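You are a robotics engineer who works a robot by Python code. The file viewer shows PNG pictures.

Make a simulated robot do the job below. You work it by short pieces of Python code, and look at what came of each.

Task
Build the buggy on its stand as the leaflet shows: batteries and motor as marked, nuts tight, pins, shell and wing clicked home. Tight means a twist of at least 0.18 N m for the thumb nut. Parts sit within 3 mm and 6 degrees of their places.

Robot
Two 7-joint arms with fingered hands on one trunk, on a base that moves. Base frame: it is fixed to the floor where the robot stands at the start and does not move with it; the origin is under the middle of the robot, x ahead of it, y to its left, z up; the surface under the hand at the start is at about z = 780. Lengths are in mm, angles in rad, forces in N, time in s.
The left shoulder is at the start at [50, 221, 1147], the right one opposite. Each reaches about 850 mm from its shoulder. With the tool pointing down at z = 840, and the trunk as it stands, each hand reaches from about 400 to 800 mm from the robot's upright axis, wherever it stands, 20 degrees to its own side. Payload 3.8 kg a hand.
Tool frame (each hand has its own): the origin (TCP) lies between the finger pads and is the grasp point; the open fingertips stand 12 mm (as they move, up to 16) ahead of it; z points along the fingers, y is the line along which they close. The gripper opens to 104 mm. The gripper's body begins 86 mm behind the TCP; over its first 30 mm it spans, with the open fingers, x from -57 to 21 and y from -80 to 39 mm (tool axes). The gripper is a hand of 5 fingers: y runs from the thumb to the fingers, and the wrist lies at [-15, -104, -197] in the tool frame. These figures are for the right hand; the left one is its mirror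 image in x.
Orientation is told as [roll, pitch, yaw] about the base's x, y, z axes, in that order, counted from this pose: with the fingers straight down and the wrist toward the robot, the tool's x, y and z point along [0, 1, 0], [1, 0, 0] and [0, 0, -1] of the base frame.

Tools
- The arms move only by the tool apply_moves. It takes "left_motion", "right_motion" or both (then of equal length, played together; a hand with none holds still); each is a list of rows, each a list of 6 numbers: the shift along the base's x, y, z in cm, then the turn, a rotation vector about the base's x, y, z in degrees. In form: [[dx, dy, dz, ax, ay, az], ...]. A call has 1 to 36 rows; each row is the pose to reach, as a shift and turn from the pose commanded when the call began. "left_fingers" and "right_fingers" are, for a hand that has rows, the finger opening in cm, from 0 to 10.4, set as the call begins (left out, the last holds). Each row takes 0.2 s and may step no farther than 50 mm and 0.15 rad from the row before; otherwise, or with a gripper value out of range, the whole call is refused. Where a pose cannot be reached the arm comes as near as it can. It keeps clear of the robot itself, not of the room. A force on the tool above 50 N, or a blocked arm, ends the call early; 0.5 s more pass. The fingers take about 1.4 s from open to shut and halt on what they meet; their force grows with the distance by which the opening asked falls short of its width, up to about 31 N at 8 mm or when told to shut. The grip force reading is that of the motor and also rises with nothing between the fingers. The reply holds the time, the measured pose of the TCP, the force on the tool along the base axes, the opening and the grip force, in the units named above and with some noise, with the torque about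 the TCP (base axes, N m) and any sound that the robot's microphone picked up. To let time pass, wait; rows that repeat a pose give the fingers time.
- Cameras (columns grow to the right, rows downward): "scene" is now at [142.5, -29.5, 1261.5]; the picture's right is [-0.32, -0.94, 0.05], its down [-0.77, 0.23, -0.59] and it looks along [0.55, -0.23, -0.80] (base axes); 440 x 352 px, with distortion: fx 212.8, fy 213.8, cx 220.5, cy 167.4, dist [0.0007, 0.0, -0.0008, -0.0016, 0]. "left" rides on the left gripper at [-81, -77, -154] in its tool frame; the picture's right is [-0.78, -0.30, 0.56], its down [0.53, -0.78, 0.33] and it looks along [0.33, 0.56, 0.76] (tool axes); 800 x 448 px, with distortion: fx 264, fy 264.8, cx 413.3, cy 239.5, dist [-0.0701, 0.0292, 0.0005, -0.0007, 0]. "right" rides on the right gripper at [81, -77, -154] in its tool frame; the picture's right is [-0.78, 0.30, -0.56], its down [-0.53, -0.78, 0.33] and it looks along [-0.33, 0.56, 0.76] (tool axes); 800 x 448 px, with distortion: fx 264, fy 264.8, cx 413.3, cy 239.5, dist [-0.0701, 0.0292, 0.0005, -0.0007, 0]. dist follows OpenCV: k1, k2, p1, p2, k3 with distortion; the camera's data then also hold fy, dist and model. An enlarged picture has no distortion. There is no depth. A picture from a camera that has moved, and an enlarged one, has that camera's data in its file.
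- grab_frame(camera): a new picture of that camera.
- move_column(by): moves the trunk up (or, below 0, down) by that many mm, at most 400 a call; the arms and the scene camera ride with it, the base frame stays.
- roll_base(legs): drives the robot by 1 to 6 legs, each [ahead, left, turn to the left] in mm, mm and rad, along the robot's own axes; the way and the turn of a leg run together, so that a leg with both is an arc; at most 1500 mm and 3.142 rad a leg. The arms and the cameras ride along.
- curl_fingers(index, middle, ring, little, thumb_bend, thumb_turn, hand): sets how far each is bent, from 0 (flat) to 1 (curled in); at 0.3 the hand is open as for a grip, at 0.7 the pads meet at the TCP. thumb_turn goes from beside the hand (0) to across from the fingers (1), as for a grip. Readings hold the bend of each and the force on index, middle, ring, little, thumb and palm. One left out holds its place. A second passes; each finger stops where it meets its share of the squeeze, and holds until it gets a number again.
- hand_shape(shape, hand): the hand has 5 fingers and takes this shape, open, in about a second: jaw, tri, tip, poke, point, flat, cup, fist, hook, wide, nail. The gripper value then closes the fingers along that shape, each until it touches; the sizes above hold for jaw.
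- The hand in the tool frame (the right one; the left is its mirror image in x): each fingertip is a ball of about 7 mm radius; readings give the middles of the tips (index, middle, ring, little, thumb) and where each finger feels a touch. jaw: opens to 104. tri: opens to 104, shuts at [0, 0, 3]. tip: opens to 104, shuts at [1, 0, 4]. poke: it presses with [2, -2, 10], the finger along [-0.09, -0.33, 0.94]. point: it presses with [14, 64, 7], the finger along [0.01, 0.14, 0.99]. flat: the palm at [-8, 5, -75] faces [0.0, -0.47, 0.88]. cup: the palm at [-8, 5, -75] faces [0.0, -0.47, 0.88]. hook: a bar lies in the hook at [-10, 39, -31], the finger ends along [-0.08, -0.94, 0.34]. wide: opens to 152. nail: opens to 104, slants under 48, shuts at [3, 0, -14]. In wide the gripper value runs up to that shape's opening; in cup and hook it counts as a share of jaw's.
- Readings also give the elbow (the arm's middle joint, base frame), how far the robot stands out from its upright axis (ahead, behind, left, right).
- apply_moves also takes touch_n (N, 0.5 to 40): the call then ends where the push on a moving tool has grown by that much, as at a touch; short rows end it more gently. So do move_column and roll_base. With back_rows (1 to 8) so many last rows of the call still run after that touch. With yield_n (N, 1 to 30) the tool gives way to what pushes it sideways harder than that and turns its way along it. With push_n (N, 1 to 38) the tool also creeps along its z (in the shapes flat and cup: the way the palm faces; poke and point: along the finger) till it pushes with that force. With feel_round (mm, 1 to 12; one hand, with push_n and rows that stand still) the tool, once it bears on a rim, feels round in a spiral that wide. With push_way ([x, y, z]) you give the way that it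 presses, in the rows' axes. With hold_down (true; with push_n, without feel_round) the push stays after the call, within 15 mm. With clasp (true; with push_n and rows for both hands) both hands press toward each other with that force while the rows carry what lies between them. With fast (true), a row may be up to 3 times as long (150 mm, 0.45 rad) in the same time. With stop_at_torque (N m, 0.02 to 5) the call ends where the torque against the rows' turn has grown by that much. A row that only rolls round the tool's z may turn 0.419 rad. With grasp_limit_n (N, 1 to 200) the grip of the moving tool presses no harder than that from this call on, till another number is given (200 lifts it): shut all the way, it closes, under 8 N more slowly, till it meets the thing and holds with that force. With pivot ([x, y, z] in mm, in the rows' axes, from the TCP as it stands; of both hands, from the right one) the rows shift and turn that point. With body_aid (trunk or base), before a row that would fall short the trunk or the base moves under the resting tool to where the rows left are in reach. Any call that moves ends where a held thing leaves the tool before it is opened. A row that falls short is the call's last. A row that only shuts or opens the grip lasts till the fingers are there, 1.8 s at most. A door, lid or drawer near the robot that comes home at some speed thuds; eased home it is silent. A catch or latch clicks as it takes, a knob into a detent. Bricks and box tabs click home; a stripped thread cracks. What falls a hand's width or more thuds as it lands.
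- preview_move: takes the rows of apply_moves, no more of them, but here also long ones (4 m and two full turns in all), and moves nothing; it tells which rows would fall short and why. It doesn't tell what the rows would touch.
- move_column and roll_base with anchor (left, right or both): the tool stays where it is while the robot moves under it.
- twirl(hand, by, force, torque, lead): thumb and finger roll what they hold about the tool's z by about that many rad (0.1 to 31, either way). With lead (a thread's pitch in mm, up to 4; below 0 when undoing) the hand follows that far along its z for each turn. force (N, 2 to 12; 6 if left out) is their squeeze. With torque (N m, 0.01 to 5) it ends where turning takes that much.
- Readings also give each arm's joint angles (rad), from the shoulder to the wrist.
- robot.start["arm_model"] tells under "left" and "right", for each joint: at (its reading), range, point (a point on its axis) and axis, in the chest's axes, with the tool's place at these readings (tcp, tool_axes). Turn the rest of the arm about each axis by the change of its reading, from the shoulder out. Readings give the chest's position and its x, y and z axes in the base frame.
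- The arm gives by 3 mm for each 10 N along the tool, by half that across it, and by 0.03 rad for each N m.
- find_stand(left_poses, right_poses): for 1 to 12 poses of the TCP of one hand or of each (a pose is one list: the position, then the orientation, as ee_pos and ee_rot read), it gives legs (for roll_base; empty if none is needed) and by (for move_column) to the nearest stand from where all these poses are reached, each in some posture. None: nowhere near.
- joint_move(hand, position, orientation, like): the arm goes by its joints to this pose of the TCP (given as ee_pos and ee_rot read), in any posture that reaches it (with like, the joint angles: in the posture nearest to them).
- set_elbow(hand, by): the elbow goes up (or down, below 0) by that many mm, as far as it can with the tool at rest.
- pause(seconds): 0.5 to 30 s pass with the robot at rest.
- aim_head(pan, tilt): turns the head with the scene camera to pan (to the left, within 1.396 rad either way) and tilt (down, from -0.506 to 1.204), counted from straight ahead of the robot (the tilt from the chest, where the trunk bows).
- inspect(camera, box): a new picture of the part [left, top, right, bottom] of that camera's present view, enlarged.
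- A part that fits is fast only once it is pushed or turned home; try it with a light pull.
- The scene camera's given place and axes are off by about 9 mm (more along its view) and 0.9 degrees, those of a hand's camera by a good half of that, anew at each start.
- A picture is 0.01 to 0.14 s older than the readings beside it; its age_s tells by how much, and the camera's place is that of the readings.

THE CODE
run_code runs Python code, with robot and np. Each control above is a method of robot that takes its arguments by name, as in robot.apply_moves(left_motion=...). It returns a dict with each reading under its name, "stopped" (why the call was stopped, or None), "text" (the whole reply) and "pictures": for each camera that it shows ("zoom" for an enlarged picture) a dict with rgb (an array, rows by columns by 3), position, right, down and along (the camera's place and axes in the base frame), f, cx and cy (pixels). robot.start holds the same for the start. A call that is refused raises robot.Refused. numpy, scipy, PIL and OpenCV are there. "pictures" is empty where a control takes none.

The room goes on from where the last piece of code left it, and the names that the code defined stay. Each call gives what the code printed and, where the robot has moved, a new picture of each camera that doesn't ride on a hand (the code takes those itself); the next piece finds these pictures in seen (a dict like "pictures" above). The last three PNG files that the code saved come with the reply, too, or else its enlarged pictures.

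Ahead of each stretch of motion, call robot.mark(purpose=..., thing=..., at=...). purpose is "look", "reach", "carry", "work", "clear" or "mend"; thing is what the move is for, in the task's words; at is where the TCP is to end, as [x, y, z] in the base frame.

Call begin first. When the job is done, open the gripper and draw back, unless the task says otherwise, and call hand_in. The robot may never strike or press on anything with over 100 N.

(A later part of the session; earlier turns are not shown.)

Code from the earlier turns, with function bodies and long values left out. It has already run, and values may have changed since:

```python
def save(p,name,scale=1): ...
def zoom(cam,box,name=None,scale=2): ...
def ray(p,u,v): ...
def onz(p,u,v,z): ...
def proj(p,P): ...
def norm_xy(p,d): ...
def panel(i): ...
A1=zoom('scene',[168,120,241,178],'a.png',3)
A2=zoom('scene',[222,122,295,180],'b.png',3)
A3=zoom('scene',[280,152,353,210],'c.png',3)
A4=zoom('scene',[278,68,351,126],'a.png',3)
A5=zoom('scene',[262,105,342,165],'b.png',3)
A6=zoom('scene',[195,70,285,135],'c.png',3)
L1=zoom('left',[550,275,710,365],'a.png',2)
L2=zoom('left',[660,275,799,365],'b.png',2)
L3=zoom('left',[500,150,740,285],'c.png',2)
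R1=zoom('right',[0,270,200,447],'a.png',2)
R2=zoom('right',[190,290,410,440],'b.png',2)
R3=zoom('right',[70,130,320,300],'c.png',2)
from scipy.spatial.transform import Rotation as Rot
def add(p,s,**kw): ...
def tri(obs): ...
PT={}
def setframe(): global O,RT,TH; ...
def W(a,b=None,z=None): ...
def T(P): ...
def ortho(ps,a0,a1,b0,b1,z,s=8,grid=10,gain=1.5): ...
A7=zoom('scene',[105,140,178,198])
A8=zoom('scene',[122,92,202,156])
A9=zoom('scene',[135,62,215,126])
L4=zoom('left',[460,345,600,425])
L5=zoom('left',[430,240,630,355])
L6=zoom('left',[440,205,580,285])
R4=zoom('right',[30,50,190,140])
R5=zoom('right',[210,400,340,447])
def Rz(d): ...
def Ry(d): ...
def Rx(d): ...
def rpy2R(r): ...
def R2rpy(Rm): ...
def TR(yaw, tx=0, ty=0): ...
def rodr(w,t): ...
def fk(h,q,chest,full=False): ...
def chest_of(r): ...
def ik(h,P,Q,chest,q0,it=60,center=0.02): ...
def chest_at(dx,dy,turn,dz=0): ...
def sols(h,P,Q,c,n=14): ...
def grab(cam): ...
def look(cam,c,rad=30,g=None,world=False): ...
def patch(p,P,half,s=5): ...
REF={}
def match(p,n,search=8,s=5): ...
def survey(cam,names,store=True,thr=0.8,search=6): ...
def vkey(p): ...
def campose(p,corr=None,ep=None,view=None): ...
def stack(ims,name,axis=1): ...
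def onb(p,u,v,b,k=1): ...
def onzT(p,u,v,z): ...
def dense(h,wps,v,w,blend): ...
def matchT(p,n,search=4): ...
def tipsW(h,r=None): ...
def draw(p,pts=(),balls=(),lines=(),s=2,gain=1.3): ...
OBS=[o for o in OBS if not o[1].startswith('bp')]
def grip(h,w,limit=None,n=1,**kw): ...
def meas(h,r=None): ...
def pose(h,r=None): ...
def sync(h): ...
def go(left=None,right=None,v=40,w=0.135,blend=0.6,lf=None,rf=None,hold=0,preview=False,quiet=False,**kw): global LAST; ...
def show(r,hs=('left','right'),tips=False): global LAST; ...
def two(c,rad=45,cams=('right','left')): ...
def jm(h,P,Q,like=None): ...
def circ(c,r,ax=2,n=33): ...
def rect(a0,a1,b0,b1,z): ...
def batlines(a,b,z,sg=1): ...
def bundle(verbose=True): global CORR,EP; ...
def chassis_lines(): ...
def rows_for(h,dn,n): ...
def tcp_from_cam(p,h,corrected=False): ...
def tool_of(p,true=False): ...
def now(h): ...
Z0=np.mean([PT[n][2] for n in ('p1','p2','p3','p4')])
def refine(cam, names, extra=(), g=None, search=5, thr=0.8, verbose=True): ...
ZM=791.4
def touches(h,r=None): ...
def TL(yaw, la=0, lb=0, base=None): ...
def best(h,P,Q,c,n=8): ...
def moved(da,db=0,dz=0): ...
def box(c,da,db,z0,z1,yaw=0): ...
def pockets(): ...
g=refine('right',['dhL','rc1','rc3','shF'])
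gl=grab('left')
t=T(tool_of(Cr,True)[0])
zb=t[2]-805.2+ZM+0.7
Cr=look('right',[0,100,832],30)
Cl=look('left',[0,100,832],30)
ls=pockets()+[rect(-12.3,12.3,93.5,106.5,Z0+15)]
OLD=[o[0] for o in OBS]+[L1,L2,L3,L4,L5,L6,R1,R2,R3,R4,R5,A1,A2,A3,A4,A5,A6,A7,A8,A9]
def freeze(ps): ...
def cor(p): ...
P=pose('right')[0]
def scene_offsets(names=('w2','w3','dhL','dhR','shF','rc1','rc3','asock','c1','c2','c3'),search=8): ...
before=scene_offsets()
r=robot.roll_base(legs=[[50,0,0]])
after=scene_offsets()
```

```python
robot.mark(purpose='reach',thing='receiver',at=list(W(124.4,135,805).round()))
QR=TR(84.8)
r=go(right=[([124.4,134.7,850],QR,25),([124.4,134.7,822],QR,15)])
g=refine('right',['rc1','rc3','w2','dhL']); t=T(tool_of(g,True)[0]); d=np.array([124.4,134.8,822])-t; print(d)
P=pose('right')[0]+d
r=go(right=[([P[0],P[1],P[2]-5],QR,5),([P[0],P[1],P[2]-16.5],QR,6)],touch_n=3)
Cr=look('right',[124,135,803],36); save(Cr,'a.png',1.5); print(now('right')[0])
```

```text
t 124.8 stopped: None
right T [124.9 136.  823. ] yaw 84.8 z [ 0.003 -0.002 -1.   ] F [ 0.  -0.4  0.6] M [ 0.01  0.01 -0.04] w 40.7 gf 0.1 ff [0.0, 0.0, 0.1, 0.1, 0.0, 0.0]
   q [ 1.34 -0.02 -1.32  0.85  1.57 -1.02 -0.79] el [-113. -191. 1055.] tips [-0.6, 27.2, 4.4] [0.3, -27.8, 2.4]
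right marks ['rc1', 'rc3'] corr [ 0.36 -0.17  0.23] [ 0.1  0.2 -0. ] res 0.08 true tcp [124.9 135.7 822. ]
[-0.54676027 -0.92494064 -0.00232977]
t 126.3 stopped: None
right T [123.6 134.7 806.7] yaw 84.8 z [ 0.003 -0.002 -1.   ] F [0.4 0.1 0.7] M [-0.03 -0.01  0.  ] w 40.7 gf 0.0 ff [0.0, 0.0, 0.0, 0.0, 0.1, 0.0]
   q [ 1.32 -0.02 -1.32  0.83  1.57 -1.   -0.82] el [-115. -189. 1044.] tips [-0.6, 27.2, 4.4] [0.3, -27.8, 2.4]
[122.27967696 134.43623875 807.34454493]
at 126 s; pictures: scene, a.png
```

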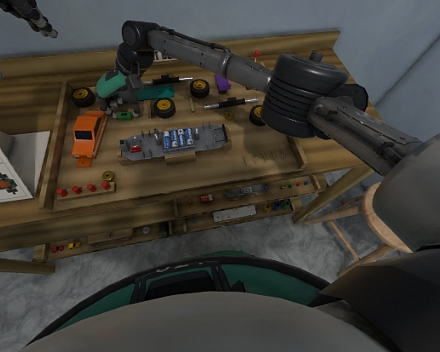

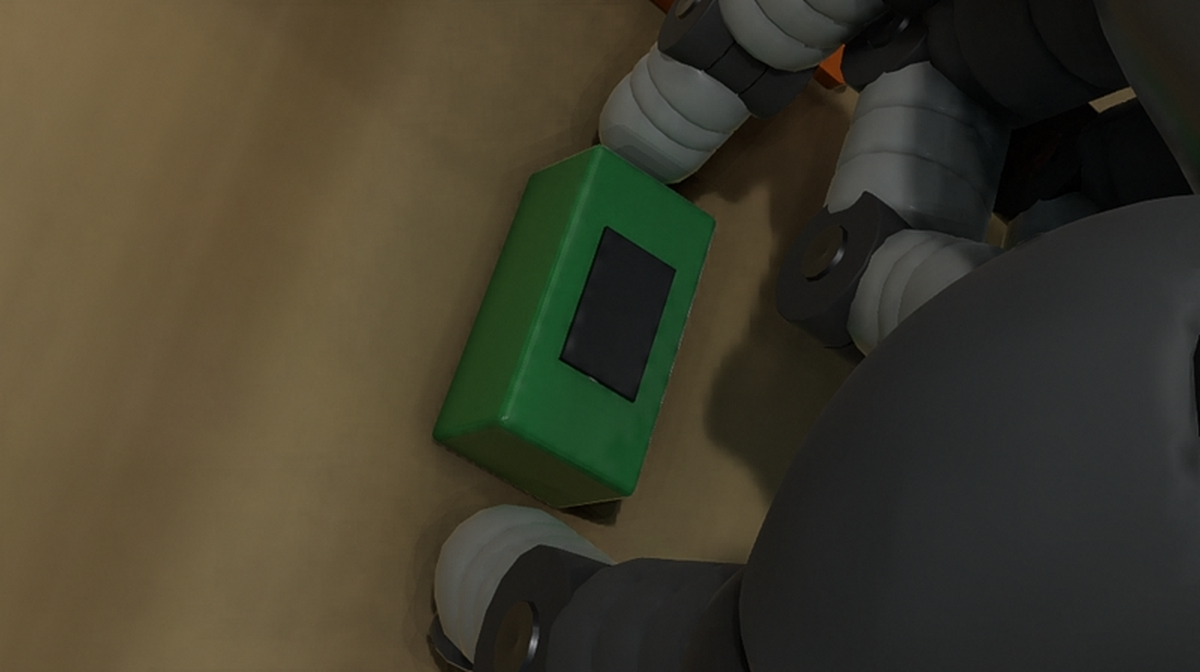

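```python
P=pose('right')[0]
r=go(right=[(P+[0.8,0,-2],QR,2.5)],blend=0.3)
r=grip('right',0,10)
g=refine('right',['w2','c1','asock','redL'],thr=0.75)
Cg=look('right',[124,135,803],30,g); Pg,Qg=tool_of(Cg,True); print(T(Pg))
ortho(Cg,105,145,110,160,ZM+14,s=20,grid=5).save('a.png')
```

```text
t 126.9 stopped: None
right T [124.6 134.5 805. ] yaw 84.8 z [ 0.003 -0.002 -1.   ] F [1.3 0.3 0.2] M [-0.02  0.02  0.01] w 40.7 gf 0.1 ff [0.0, 0.0, 0.0, 0.0, 0.0, 0.0]
   q [ 1.32 -0.03 -1.32  0.81  1.57 -1.   -0.83] el [-112. -186. 1044.] tips [-0.6, 27.2, 4.4] [0.3, -27.8, 2.4]
t 128.2 stopped: None
right T [124.4 134.5 804.5] yaw 84.8 z [ 0.003 -0.002 -1.   ] F [-0.5  1.  -0.6] M [-0.   -0.02 -0.03] w 30.5 gf 9.8 ff [9.6, 0.0, 0.0, 0.1, 9.4, 0.0]
   q [ 1.32 -0.03 -1.32  0.82  1.57 -1.   -0.83] el [-117. -187. 1044.] tips [0.9, 20.8, 4.6] [-0.1, -23.2, 3.3]
  > right_touch: [[0.4, 16.5, 4.4], -, -, -, [0.0, -17.6, 3.2]]
right marks ['c1', 'asock'] corr [ 0.11 -0.16 -1.11] [-0.5  0.3  0.6] res 0.15 true tcp [124.1 133.9 805.3]
[124.1384515  133.86155903 805.31513024]
at 128 s; pictures: scene, a.png
```

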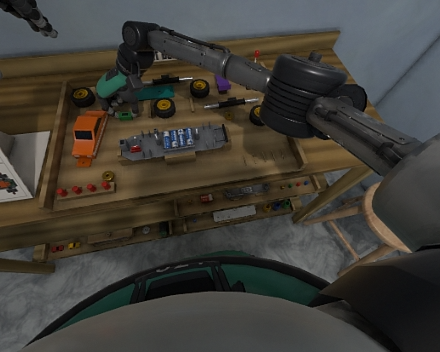

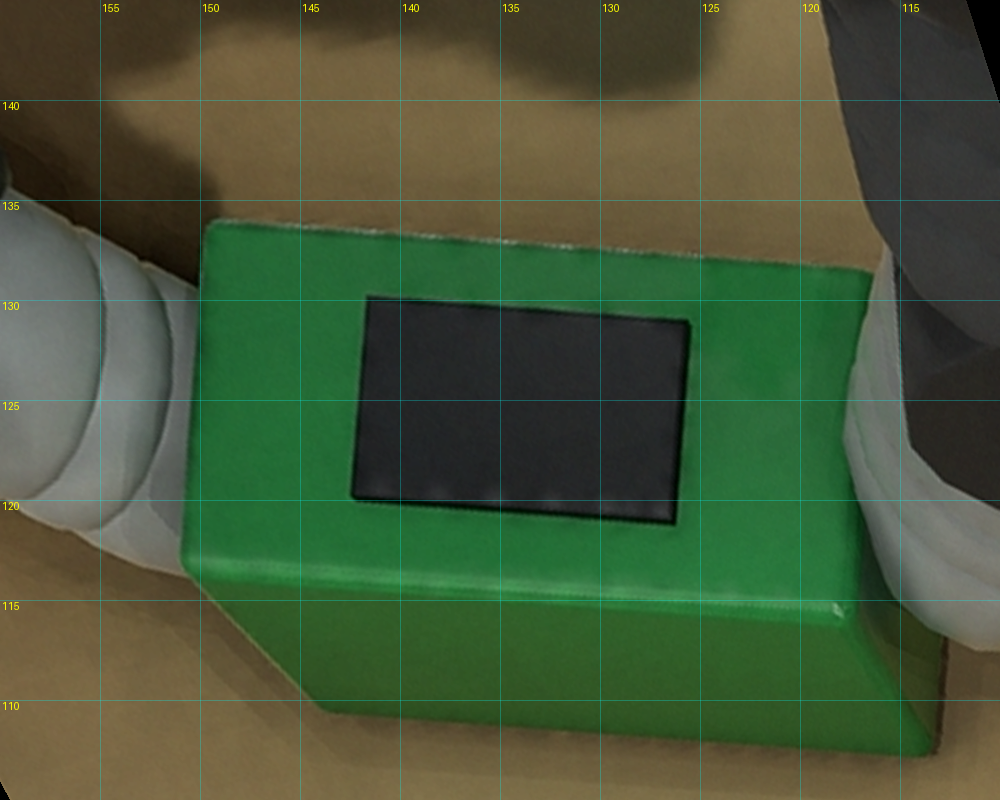

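```python
HOLD={}
def set_hold(h,pic,c,Robj):
    P,Q=tool_of(pic,True); HOLD[h]=(Q.T@(W(c)-P),Q.T@RT@Robj); print('in hand',HOLD[h][0].round(2))
def tcp_for(h,c,Robj):
    Q=RT@Robj@HOLD[h][1].T; return T(W(c)-Q@HOLD[h][0]),Q
def obj_at(h,pic):
    P,Q=tool_of(pic,True); Ro=RT.T@Q@HOLD[h][1]; return T(P+Q@HOLD[h][0]),Ro
def rv(Ro): return np.degrees(Rot.from_matrix(Ro).as_rotvec()).round(2)
set_hold('right',Cg,[124.0,133.6,ZM],Rz(85.55))
Pt,Qt=tcp_for('right',[0,-101.5,Z0],np.eye(3)); print(Pt)
robot.mark(purpose='carry',thing='receiver',at=list(W(Pt).round()))
P=pose('right')[0]
r=go(right=[(P+[0,0,55],None,22),([95,70,895],TR(65)),(Pt+[8,10,58],Qt),(Pt+[0,0,35],Qt,25),(Pt+[0,0,11],Qt,13)])
g=refine('right',['c3','w2','w3','asock','c1'],thr=0.75)
Cr=look('right',[0,-101.5,832],36,g); c,Ro=obj_at('right',Cr); print(c,rv(Ro))
gs=grab('scene'); Cs=look('scene',[0,-101.5,832],40); Cl=look('left',[0,-101.5,832],36)
ls=chassis_lines()+pockets()+box(c,16.8,8.9,c[2],c[2]+14,rv(Ro)[2])
stack([draw(p,lines=ls,s=1.8,gain=1.6) for p in (Cr,Cl)],'a.png',0); draw(Cs,lines=ls,s=2.5,gain=1.6).save('b.png')
```

```text
in hand [ 0.13 -0.26 13.92]
[   0.27151286 -101.61774     836.72323903]
t 132.3 stopped: None
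right T [  -0.6 -100.7  849. ] yaw -0.6 z [ 0.003 -0.    -1.   ] F [ 0.1 -0.4 -0.1] M [ 0.01 -0.02  0.  ] w 27.7 gf 10.1 ff [9.4, 0.0, 0.1, 0.0, 9.4, 0.0]
   q [ 1.25  0.87 -1.47  2.26  0.55 -1.45  1.42] el [-197. -431. 1061.] tips [-0.5, 20.6, 4.0] [-0.1, -23.2, 3.3]
  > right_touch: [[-0.2, 18.1, 4.0], -, -, -, [0.2, -17.5, 2.8]]
right marks ['w2', 'w3', 'asock'] corr [-0.39  0.42 -2.19] [-0.8 -0.   0.8] res 0.2 true tcp [  0.4 -99.9 849.2]
[  0.16408063 -99.78264654 835.29423254] [ 0.13 -0.18  0.14]
at 132 s; pictures: scene, a.png, b.png
```

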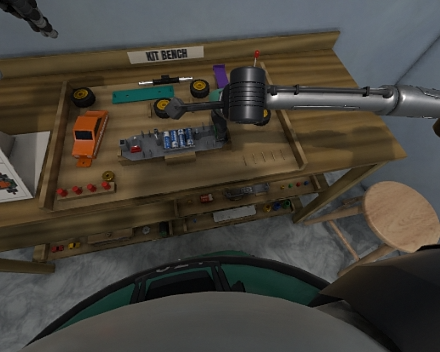

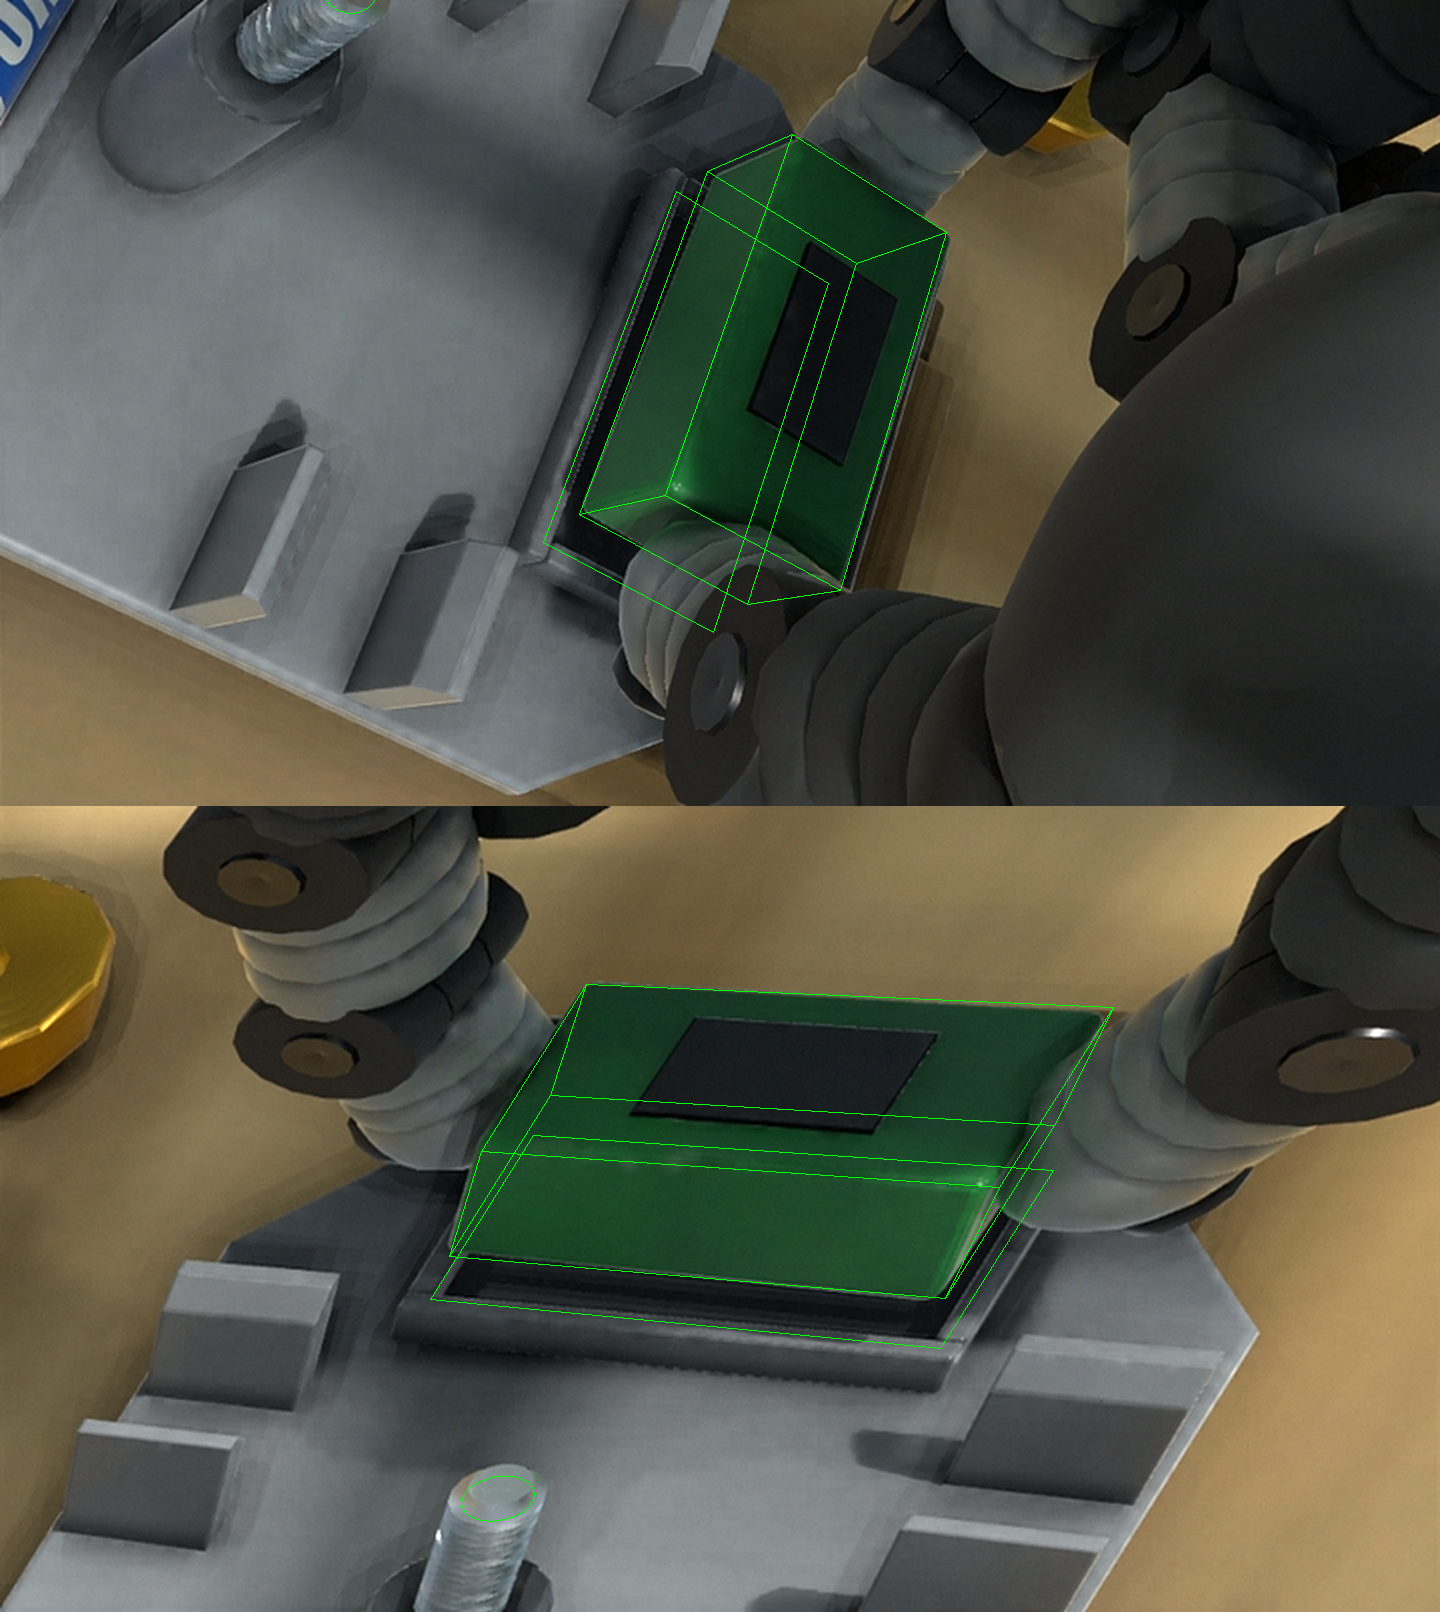

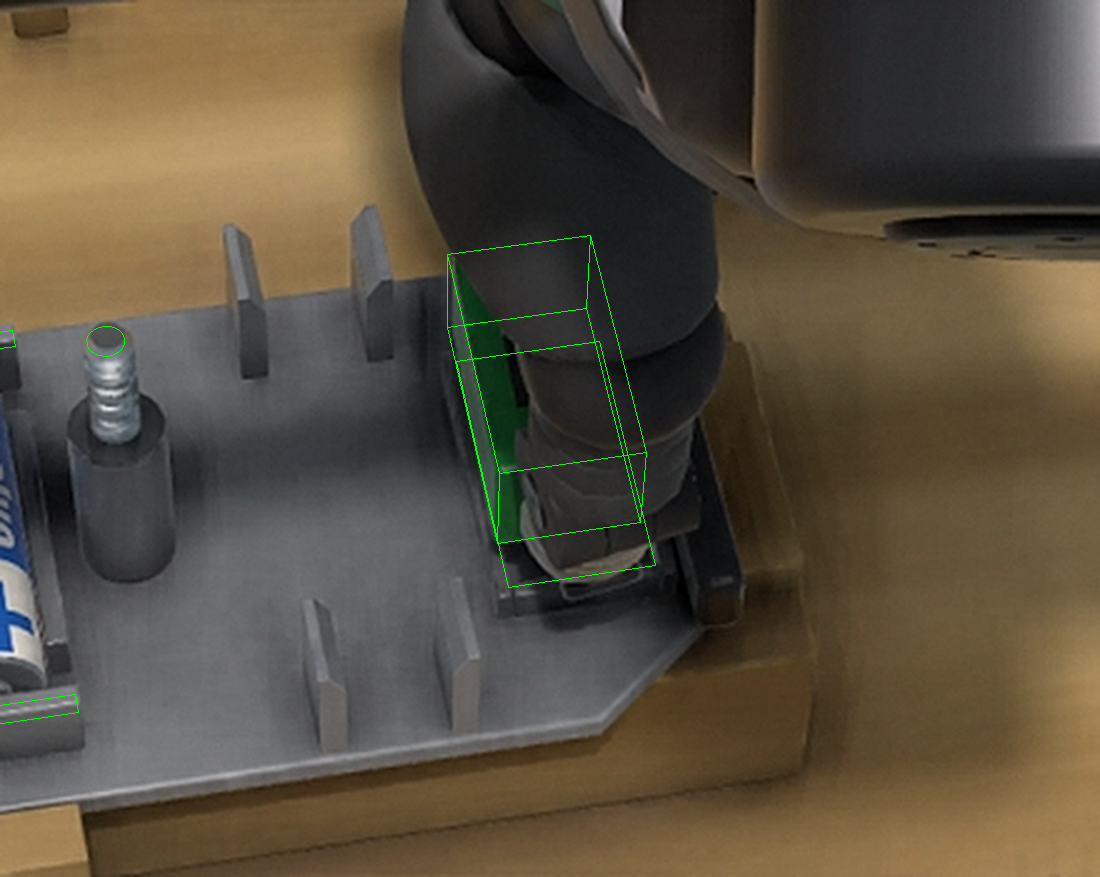

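```python
P=pose('right')[0]+[-0.1,-1.9,0]
r=go(right=[([P[0],P[1],P[2]-3],None,2.2),([P[0],P[1],P[2]-14],None,2.5)],touch_n=3,blend=0.4)
def check(h,names,c0,rad,model,cams=None,thr=0.75,s=1.8,gain=1.6):
    g=refine(h,names,thr=thr); Cr=look(h,c0,rad,g); c,Ro=obj_at(h,Cr); print('object at',c.round(2),rv(Ro))
    oh='left' if h=='right' else 'right'
    Cl=look(oh,c0,rad); Cs=look('scene',c0,rad*1.1); ls=model(c,Ro)
    stack([draw(p,lines=ls,s=s,gain=gain) for p in (Cr,Cl) if p],'a.png',0); draw(Cs,lines=ls,s=2.2,gain=gain).save('b.png')
    return c,Ro,Cr,Cl,Cs
c,Ro,Cr,Cl,Cs=check('right',['w2','w3','asock','c1'],[0,-101.5,830],32,lambda c,Ro:pockets()+box(c,16.8,8.9,c[2],c[2]+14,rv(Ro)[2]))
```

```text
t 134.3 stopped: stopped in row 7 (right hand): the force on the tool changed by as much as was asked; the commanded pose now lies on the row's line, as far along as the tool got
right T [   0.2 -103.8  841.1] yaw -0.6 z [ 0.005 -0.002 -1.   ] F [0.2 0.5 1.8] M [-0.03 -0.02  0.03] w 28.3 gf 9.5 ff [9.8, 0.0, 0.1, 0.0, 9.8, 0.0]
   q [ 1.27  0.88 -1.51  2.26  0.53 -1.42  1.44] el [-201. -433. 1062.] tips [0.4, 20.9, 4.0] [-0.1, -23.2, 3.3]
  > right_touch: [[-0.6, 17.3, 3.1], -, -, -, [0.0, -16.6, 3.3]]
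  > stopped in row 7 (right hand): the force on the tool changed by as much as was asked; the commanded pose now lies on the row's line, as far along as the tool got
right marks ['w2', 'w3', 'asock'] corr [-0.17  0.07 -1.18] [0.2 0.3 0.2] res 0.2 true tcp [   0.3 -102.6  842. ]
object at [   0.07 -102.46  828.13] [ 0.15 -0.24  0.16]
at 134 s; pictures: scene, a.png, b.png
```

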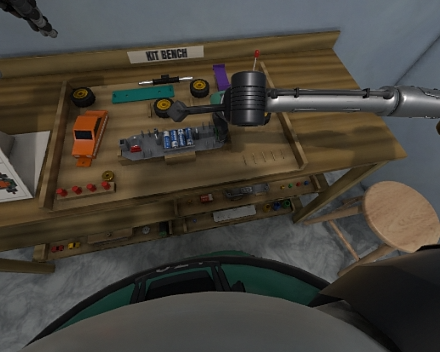

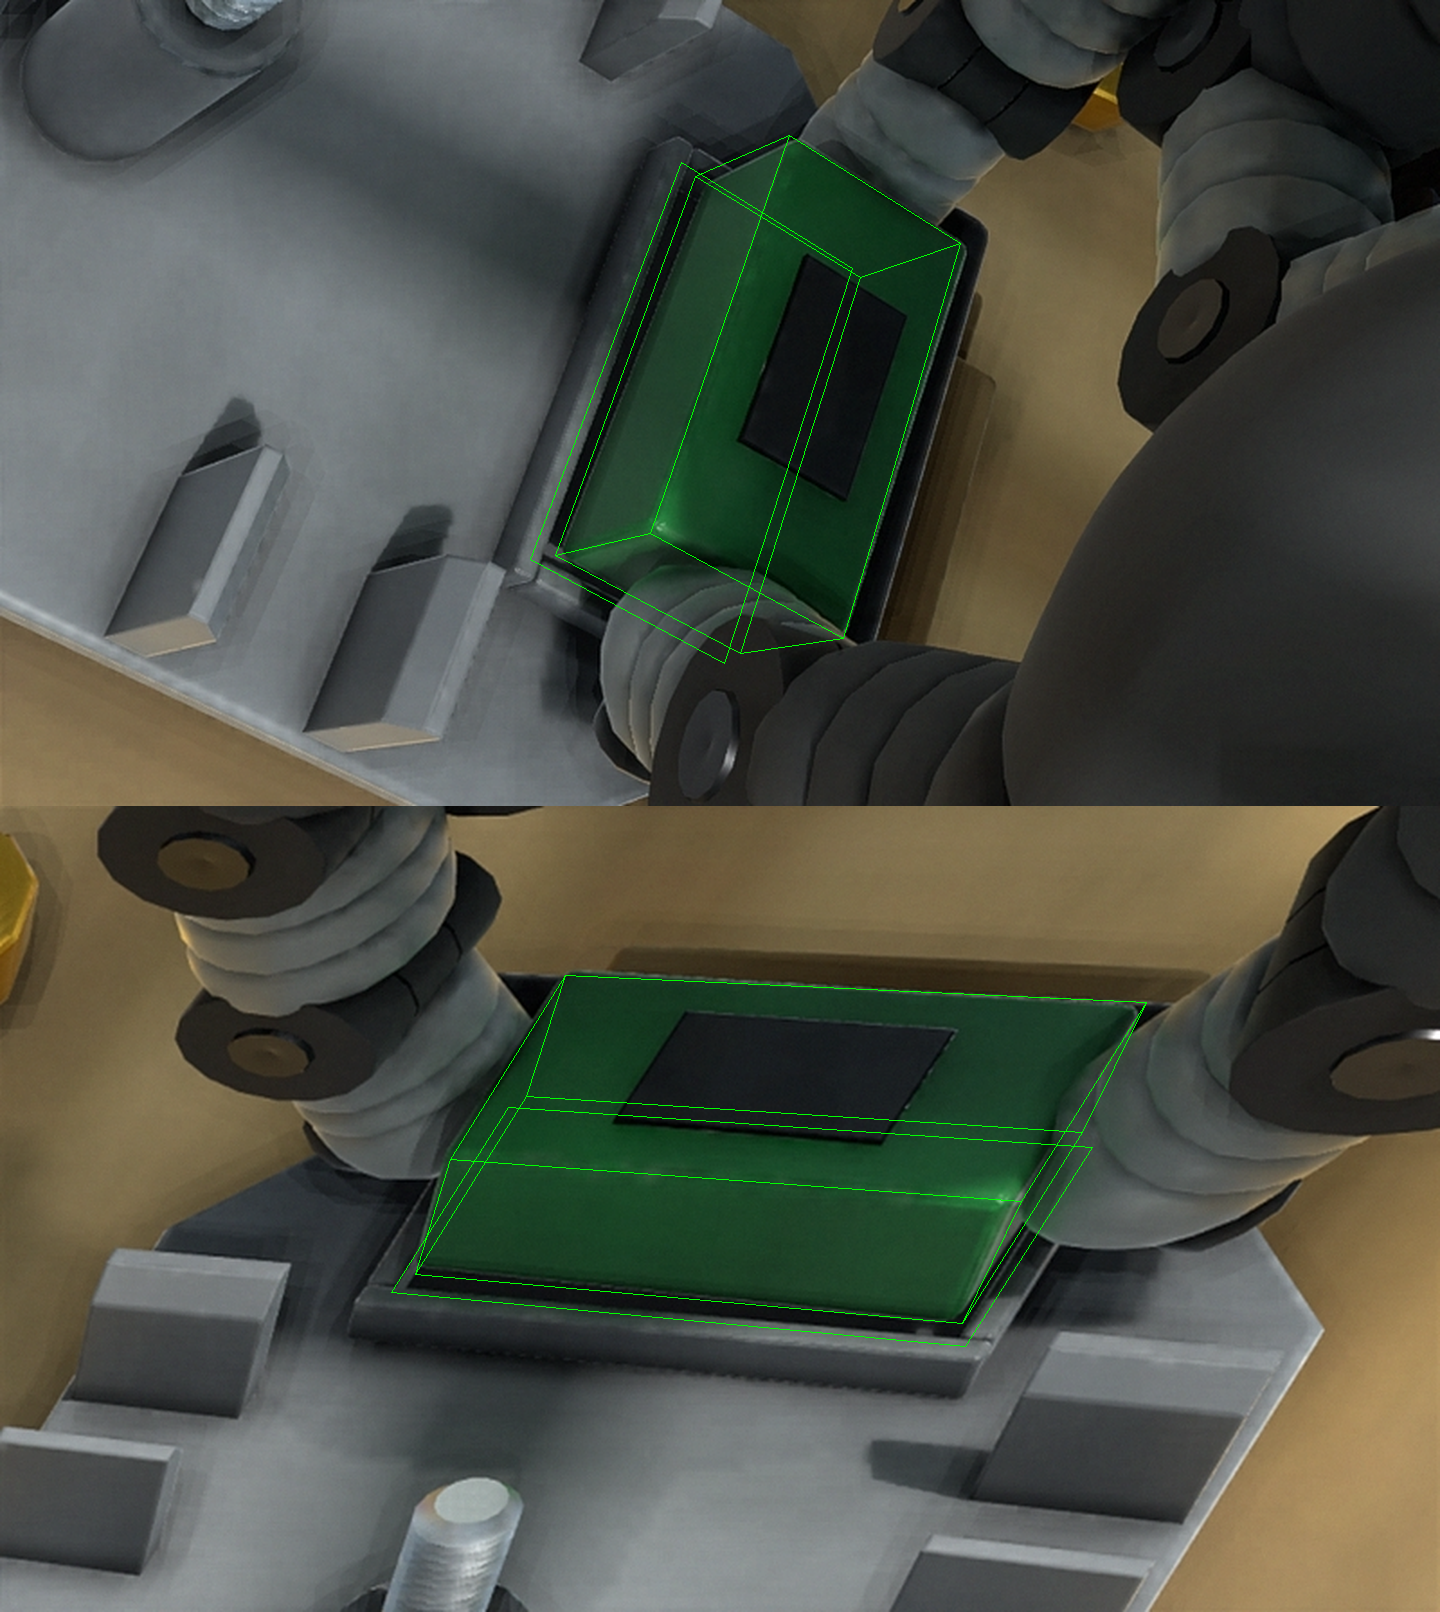

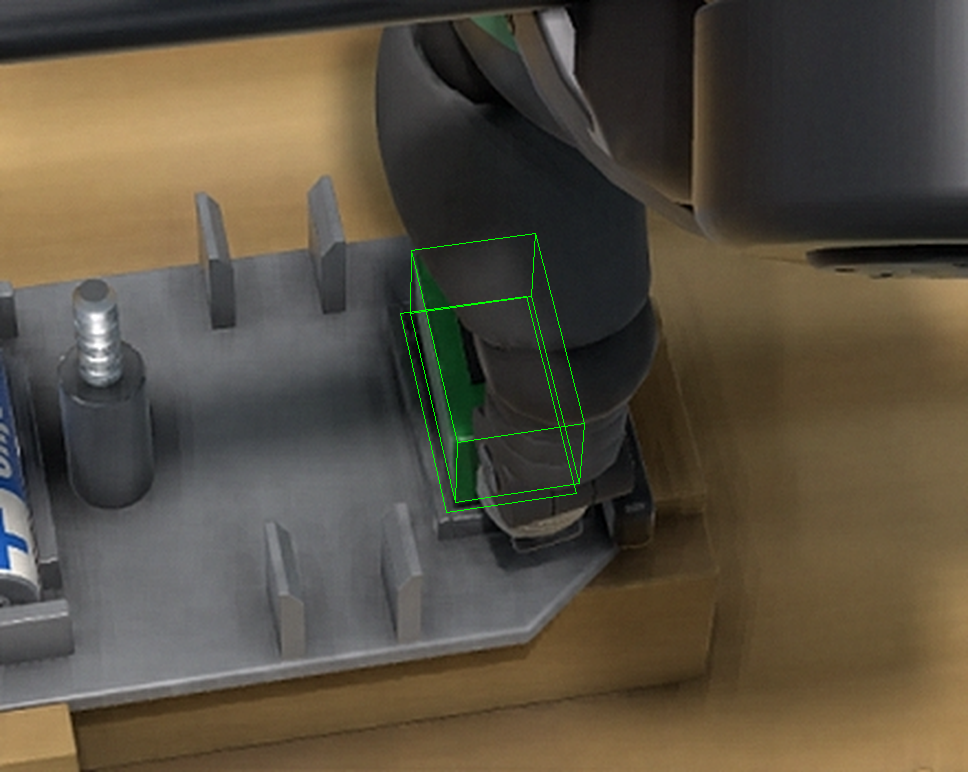

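```python
P=pose('right')[0]
r=go(right=[(P+[0,1.3,0],None,0.35)],blend=0.3,hold=4,push_n=3)
c,Ro,Cr,Cl,Cs=check('right',['w2','w3','asock','c1'],[0,-101.5,830],32,lambda c,Ro:pockets()+box(c,16.8,8.9,c[2],c[2]+14,rv(Ro)[2]),s=1.5)
```

```text
t 136.2 stopped: None
right T [  -0.3 -101.5  841.2] yaw -0.6 z [ 0.005 -0.002 -1.   ] F [-1.5 -0.2  2.7] M [ 0.01  0.01 -0.04] w 28.4 gf 10.1 ff [9.4, 0.0, 0.0, 0.0, 10.0, 0.1]
   q [ 1.26  0.88 -1.51  2.25  0.53 -1.43  1.44] el [-198. -431. 1060.] tips [0.4, 20.9, 4.0] [-0.1, -23.2, 3.3]
  > right_touch: [[0.1, 16.4, 4.0], -, -, -, [0.4, -17.6, 3.1]]
right marks ['w2', 'w3', 'asock'] corr [-0.48  0.5  -0.78] [-1.5 -0.2  0.7] res 0.2 true tcp [   0.7 -101.2  840.6]
object at [   0.51 -101.09  826.73] [ 0.05 -0.37  0.05]
at 136 s; pictures: scene, a.png, b.png
```

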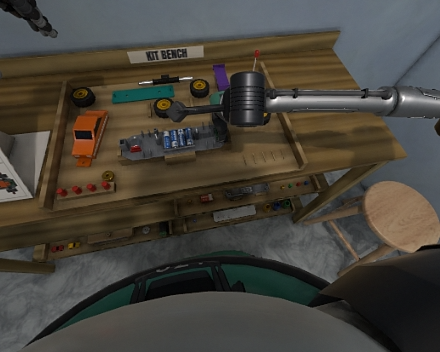

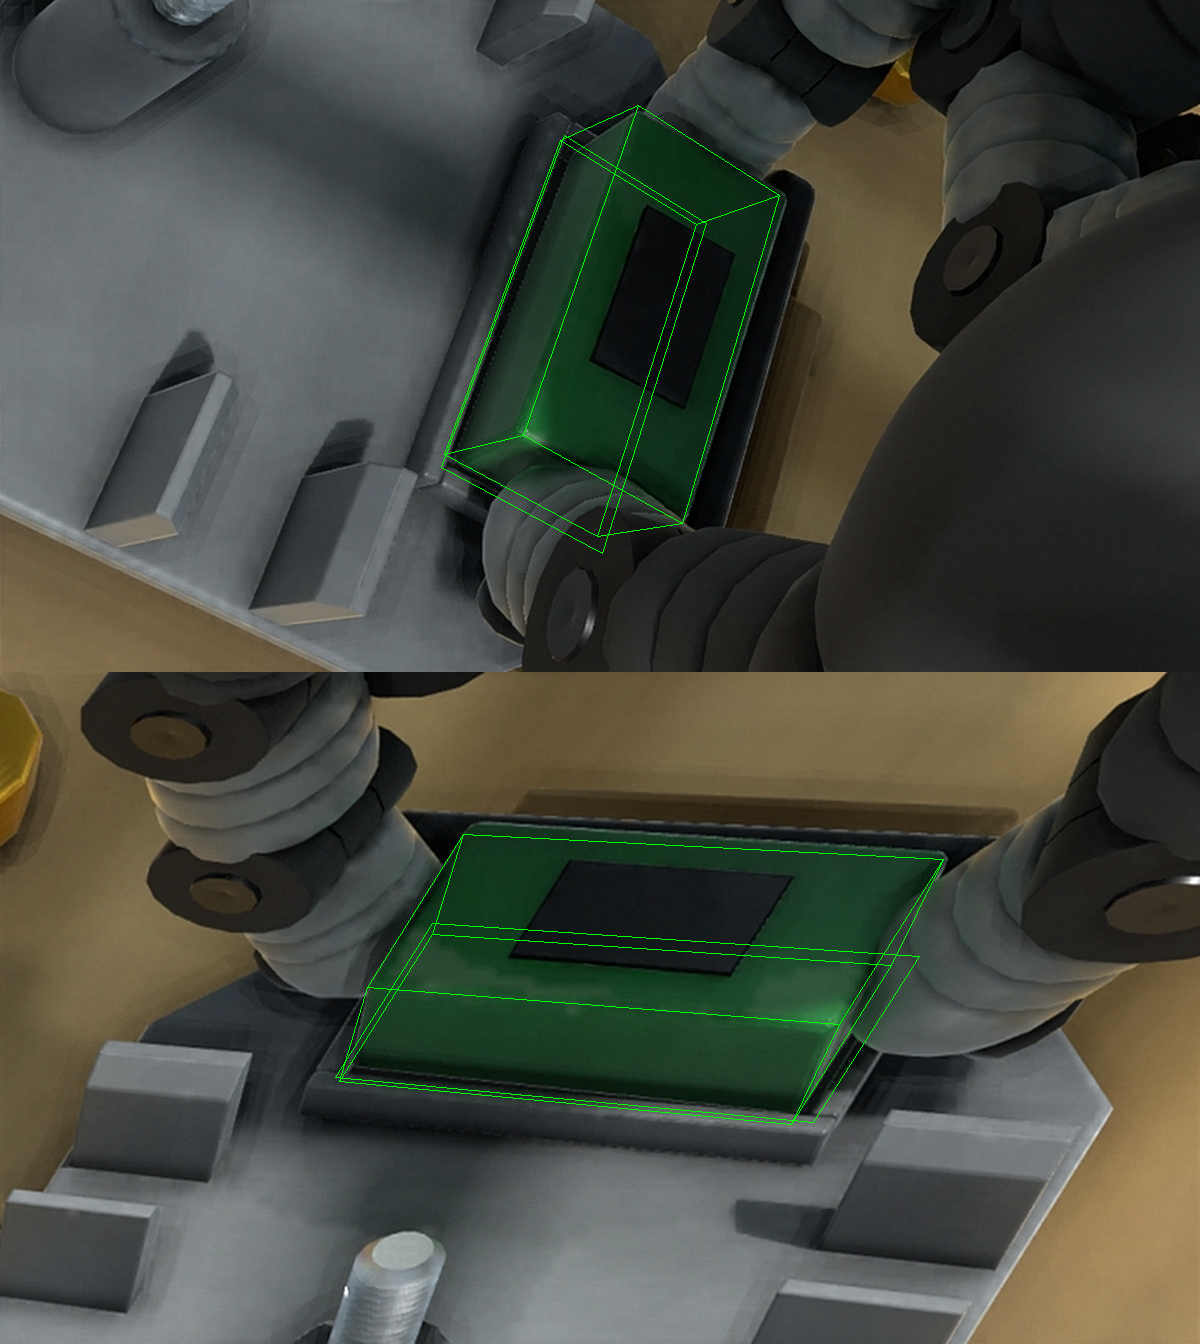

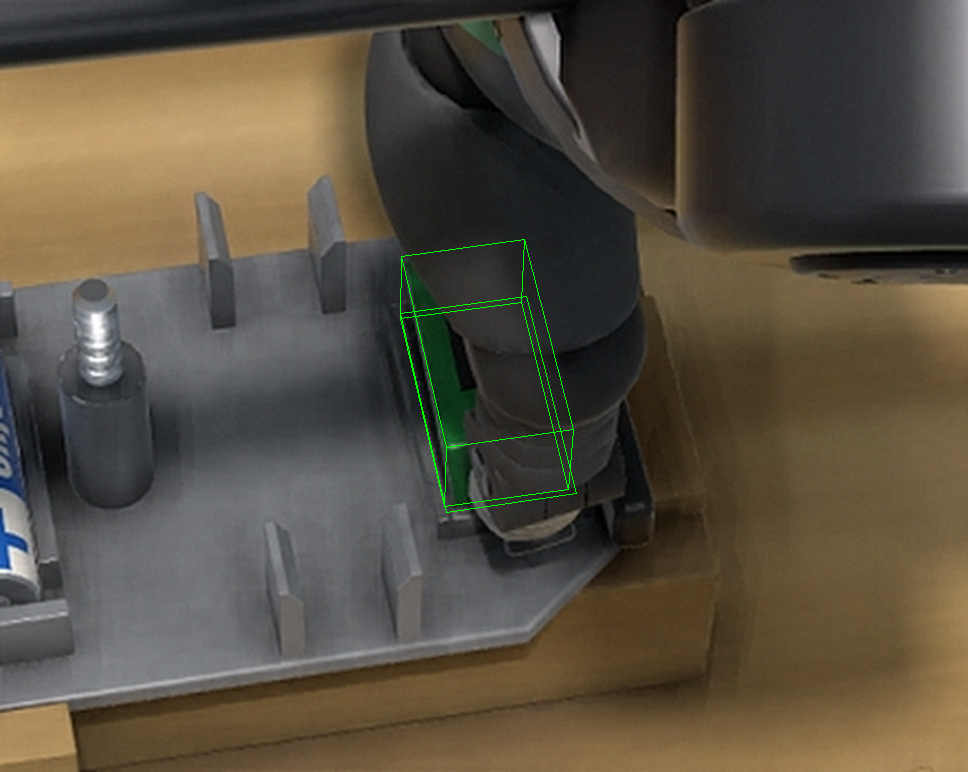

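```python
P=pose('right')[0]
r=go(right=[(P+[0,0,1.0],None,1),(P+[-0.3,1.4,1.0],None,0.8),(P+[-0.3,1.4,-6],None,1.5)],blend=0.3,touch_n=5)
c,Ro,Cr,Cl,Cs=check('right',['w2','w3','asock','c1'],[0,-101.5,830],32,lambda c,Ro:pockets()+box([0,-101.5],16.8,8.9,Z0,Z0+14),s=1.5)
```

```text
t 138.8 stopped: stopped in row 9 (right hand): the force on the tool changed by as much as was asked; the commanded pose now lies on the row's line, as far along as the tool got
right T [  0.2 -99.9 837.2] yaw -0.8 z [ 0.006 -0.001 -1.   ] F [ 1.2 -1.   1.3] M [0.   0.   0.01] w 28.3 gf 10.1 ff [10.6, 0.1, 0.0, 0.0, 9.4, 0.0]
   q [ 1.26  0.87 -1.51  2.25  0.52 -1.42  1.44] el [-195. -427. 1060.] tips [0.4, 20.9, 4.0] [-0.4, -23.3, 3.1]
  > right_touch: [[-0.7, 16.9, 5.3], -, -, -, [-0.8, -18.2, 2.9]]
  > stopped in row 9 (right hand): the force on the tool changed by as much as was asked; the commanded pose now lies on the row's line, as far along as the tool got
right marks ['w2', 'w3', 'asock'] corr [-0.08  0.3  -0.05] [ 1.1 -0.4 -0.2] res 0.25 true tcp [   1.  -100.1  837. ]
object at [  0.81 -99.93 823.1 ] [ 0.1  -0.38  0.21]
at 139 s; pictures: scene, a.png, b.png
```

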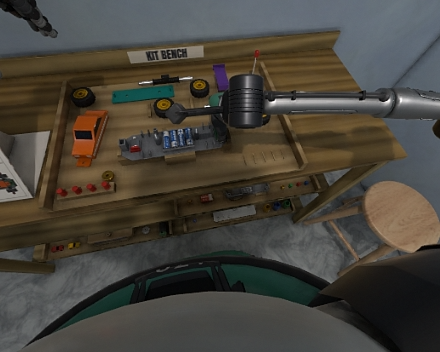

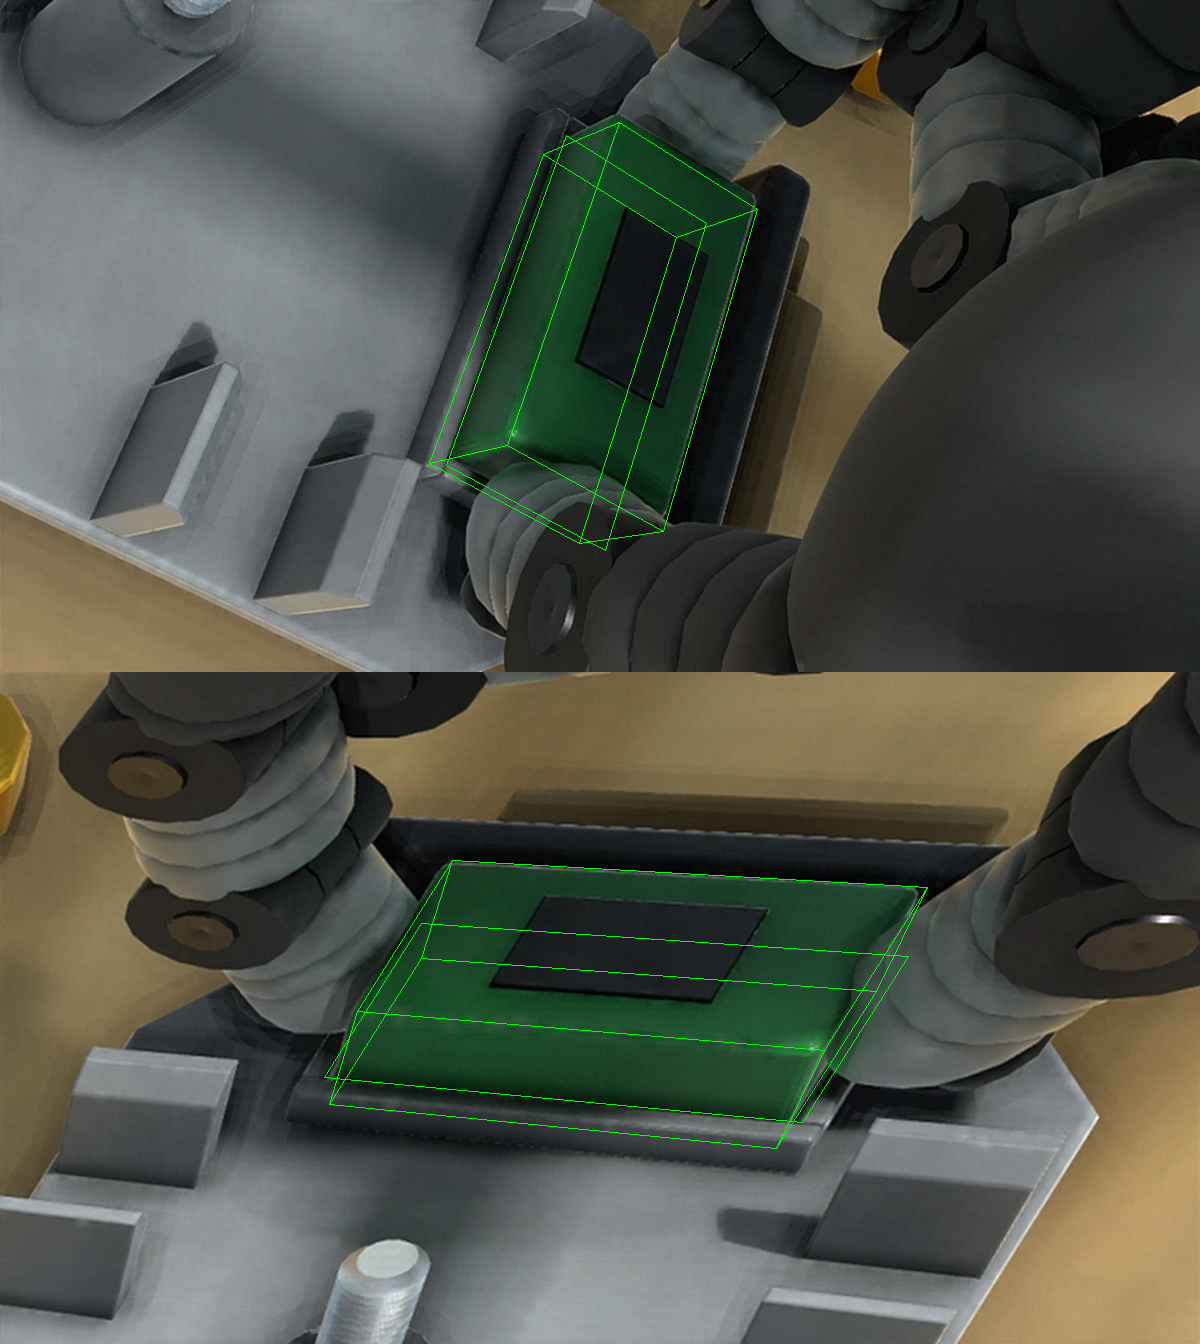

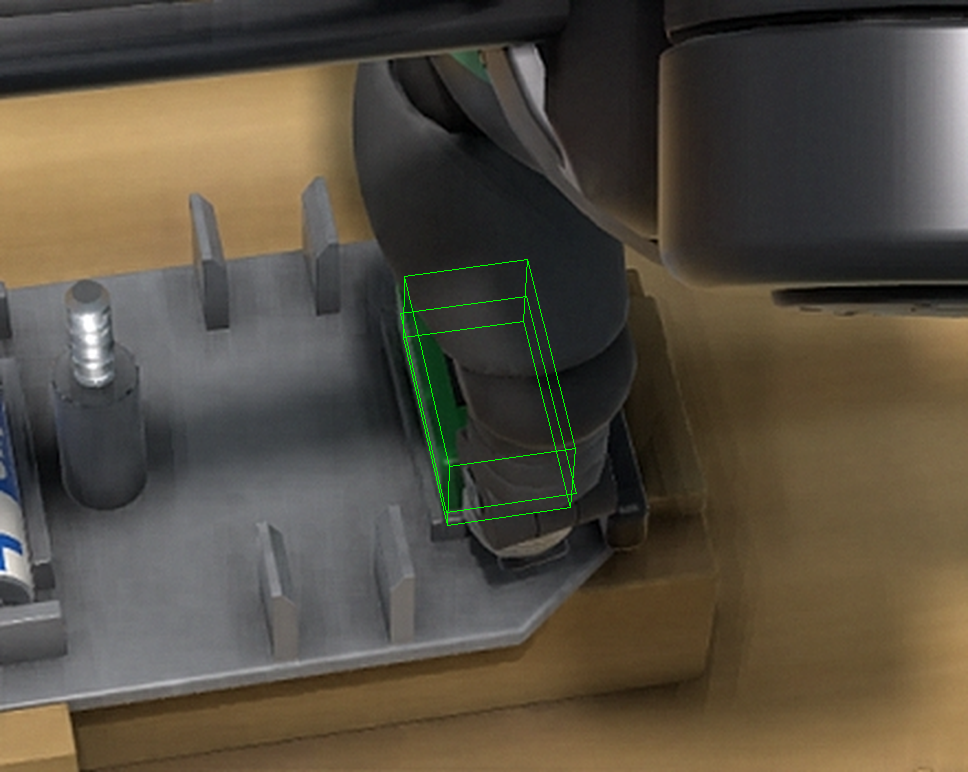

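```python
robot.mark(purpose='clear',thing='receiver',at=list(W(0,-101,838).round()))
r=grip('right',40)
def triT(*obs): return T(tri([(p,(u+.5)/s-.5,(v+.5)/s-.5) for p,s,u,v in obs]))
print(triT((A5,3,543,257),(R2,2,693,370)),triT((A5,3,683,270),(R2,2,773,444)),triT((A5,3,689,321),(R2,2,735,484)),triT((A5,3,543,309),(R2,2,655,411)))
print(triT((A6,3,568,190),(L3,2,612,168),(R3,2,1171,379)),triT((A6,3,681,202),(L3,2,724,131),(R3,2,1229,444)))
Cr=look('right',[0,-101,830],30); Cs=look('scene',[0,-101,830],40)
a=draw(Cr,lines=box([0,-100.6],16.8,8.9,Z0,Z0+14),s=1.5); a.save('a.png')
stack([ortho(p,110,145,-215,-120,815,s=14,grid=5) for p in (R2,A5)],'b.png',0)
stack([ortho(p,235,270,-35,60,815,s=14,grid=5) for p in (R3,L3,A6)],'c.png',0)
```

```text
t 140.3 stopped: None
right T [   0.2 -100.   836.9] yaw -0.8 z [ 0.004 -0.001 -1.   ] F [ 0.1  1.4 -0.5] M [ 0.05 -0.    0.  ] w 40.2 gf 0.0 ff [0.0, 0.0, 0.0, 0.0, 0.1, 0.0]
   q [ 1.25  0.87 -1.51  2.25  0.52 -1.42  1.44] el [-195. -427. 1060.] tips [0.1, 27.4, 3.7] [-0.4, -28.6, 2.9]
[ 131.17080712 -154.20310653  813.80619569] [ 131.96826615 -178.28711807  813.84107369] [ 121.62743444 -178.61560557  813.36833279] [ 121.03597232 -154.61708872  812.58434816]
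[256.05612937  26.26679504 812.03690663] [255.37356974   2.0691165  812.99790236]
at 140 s; pictures: scene, a.png, b.png, c.png
```

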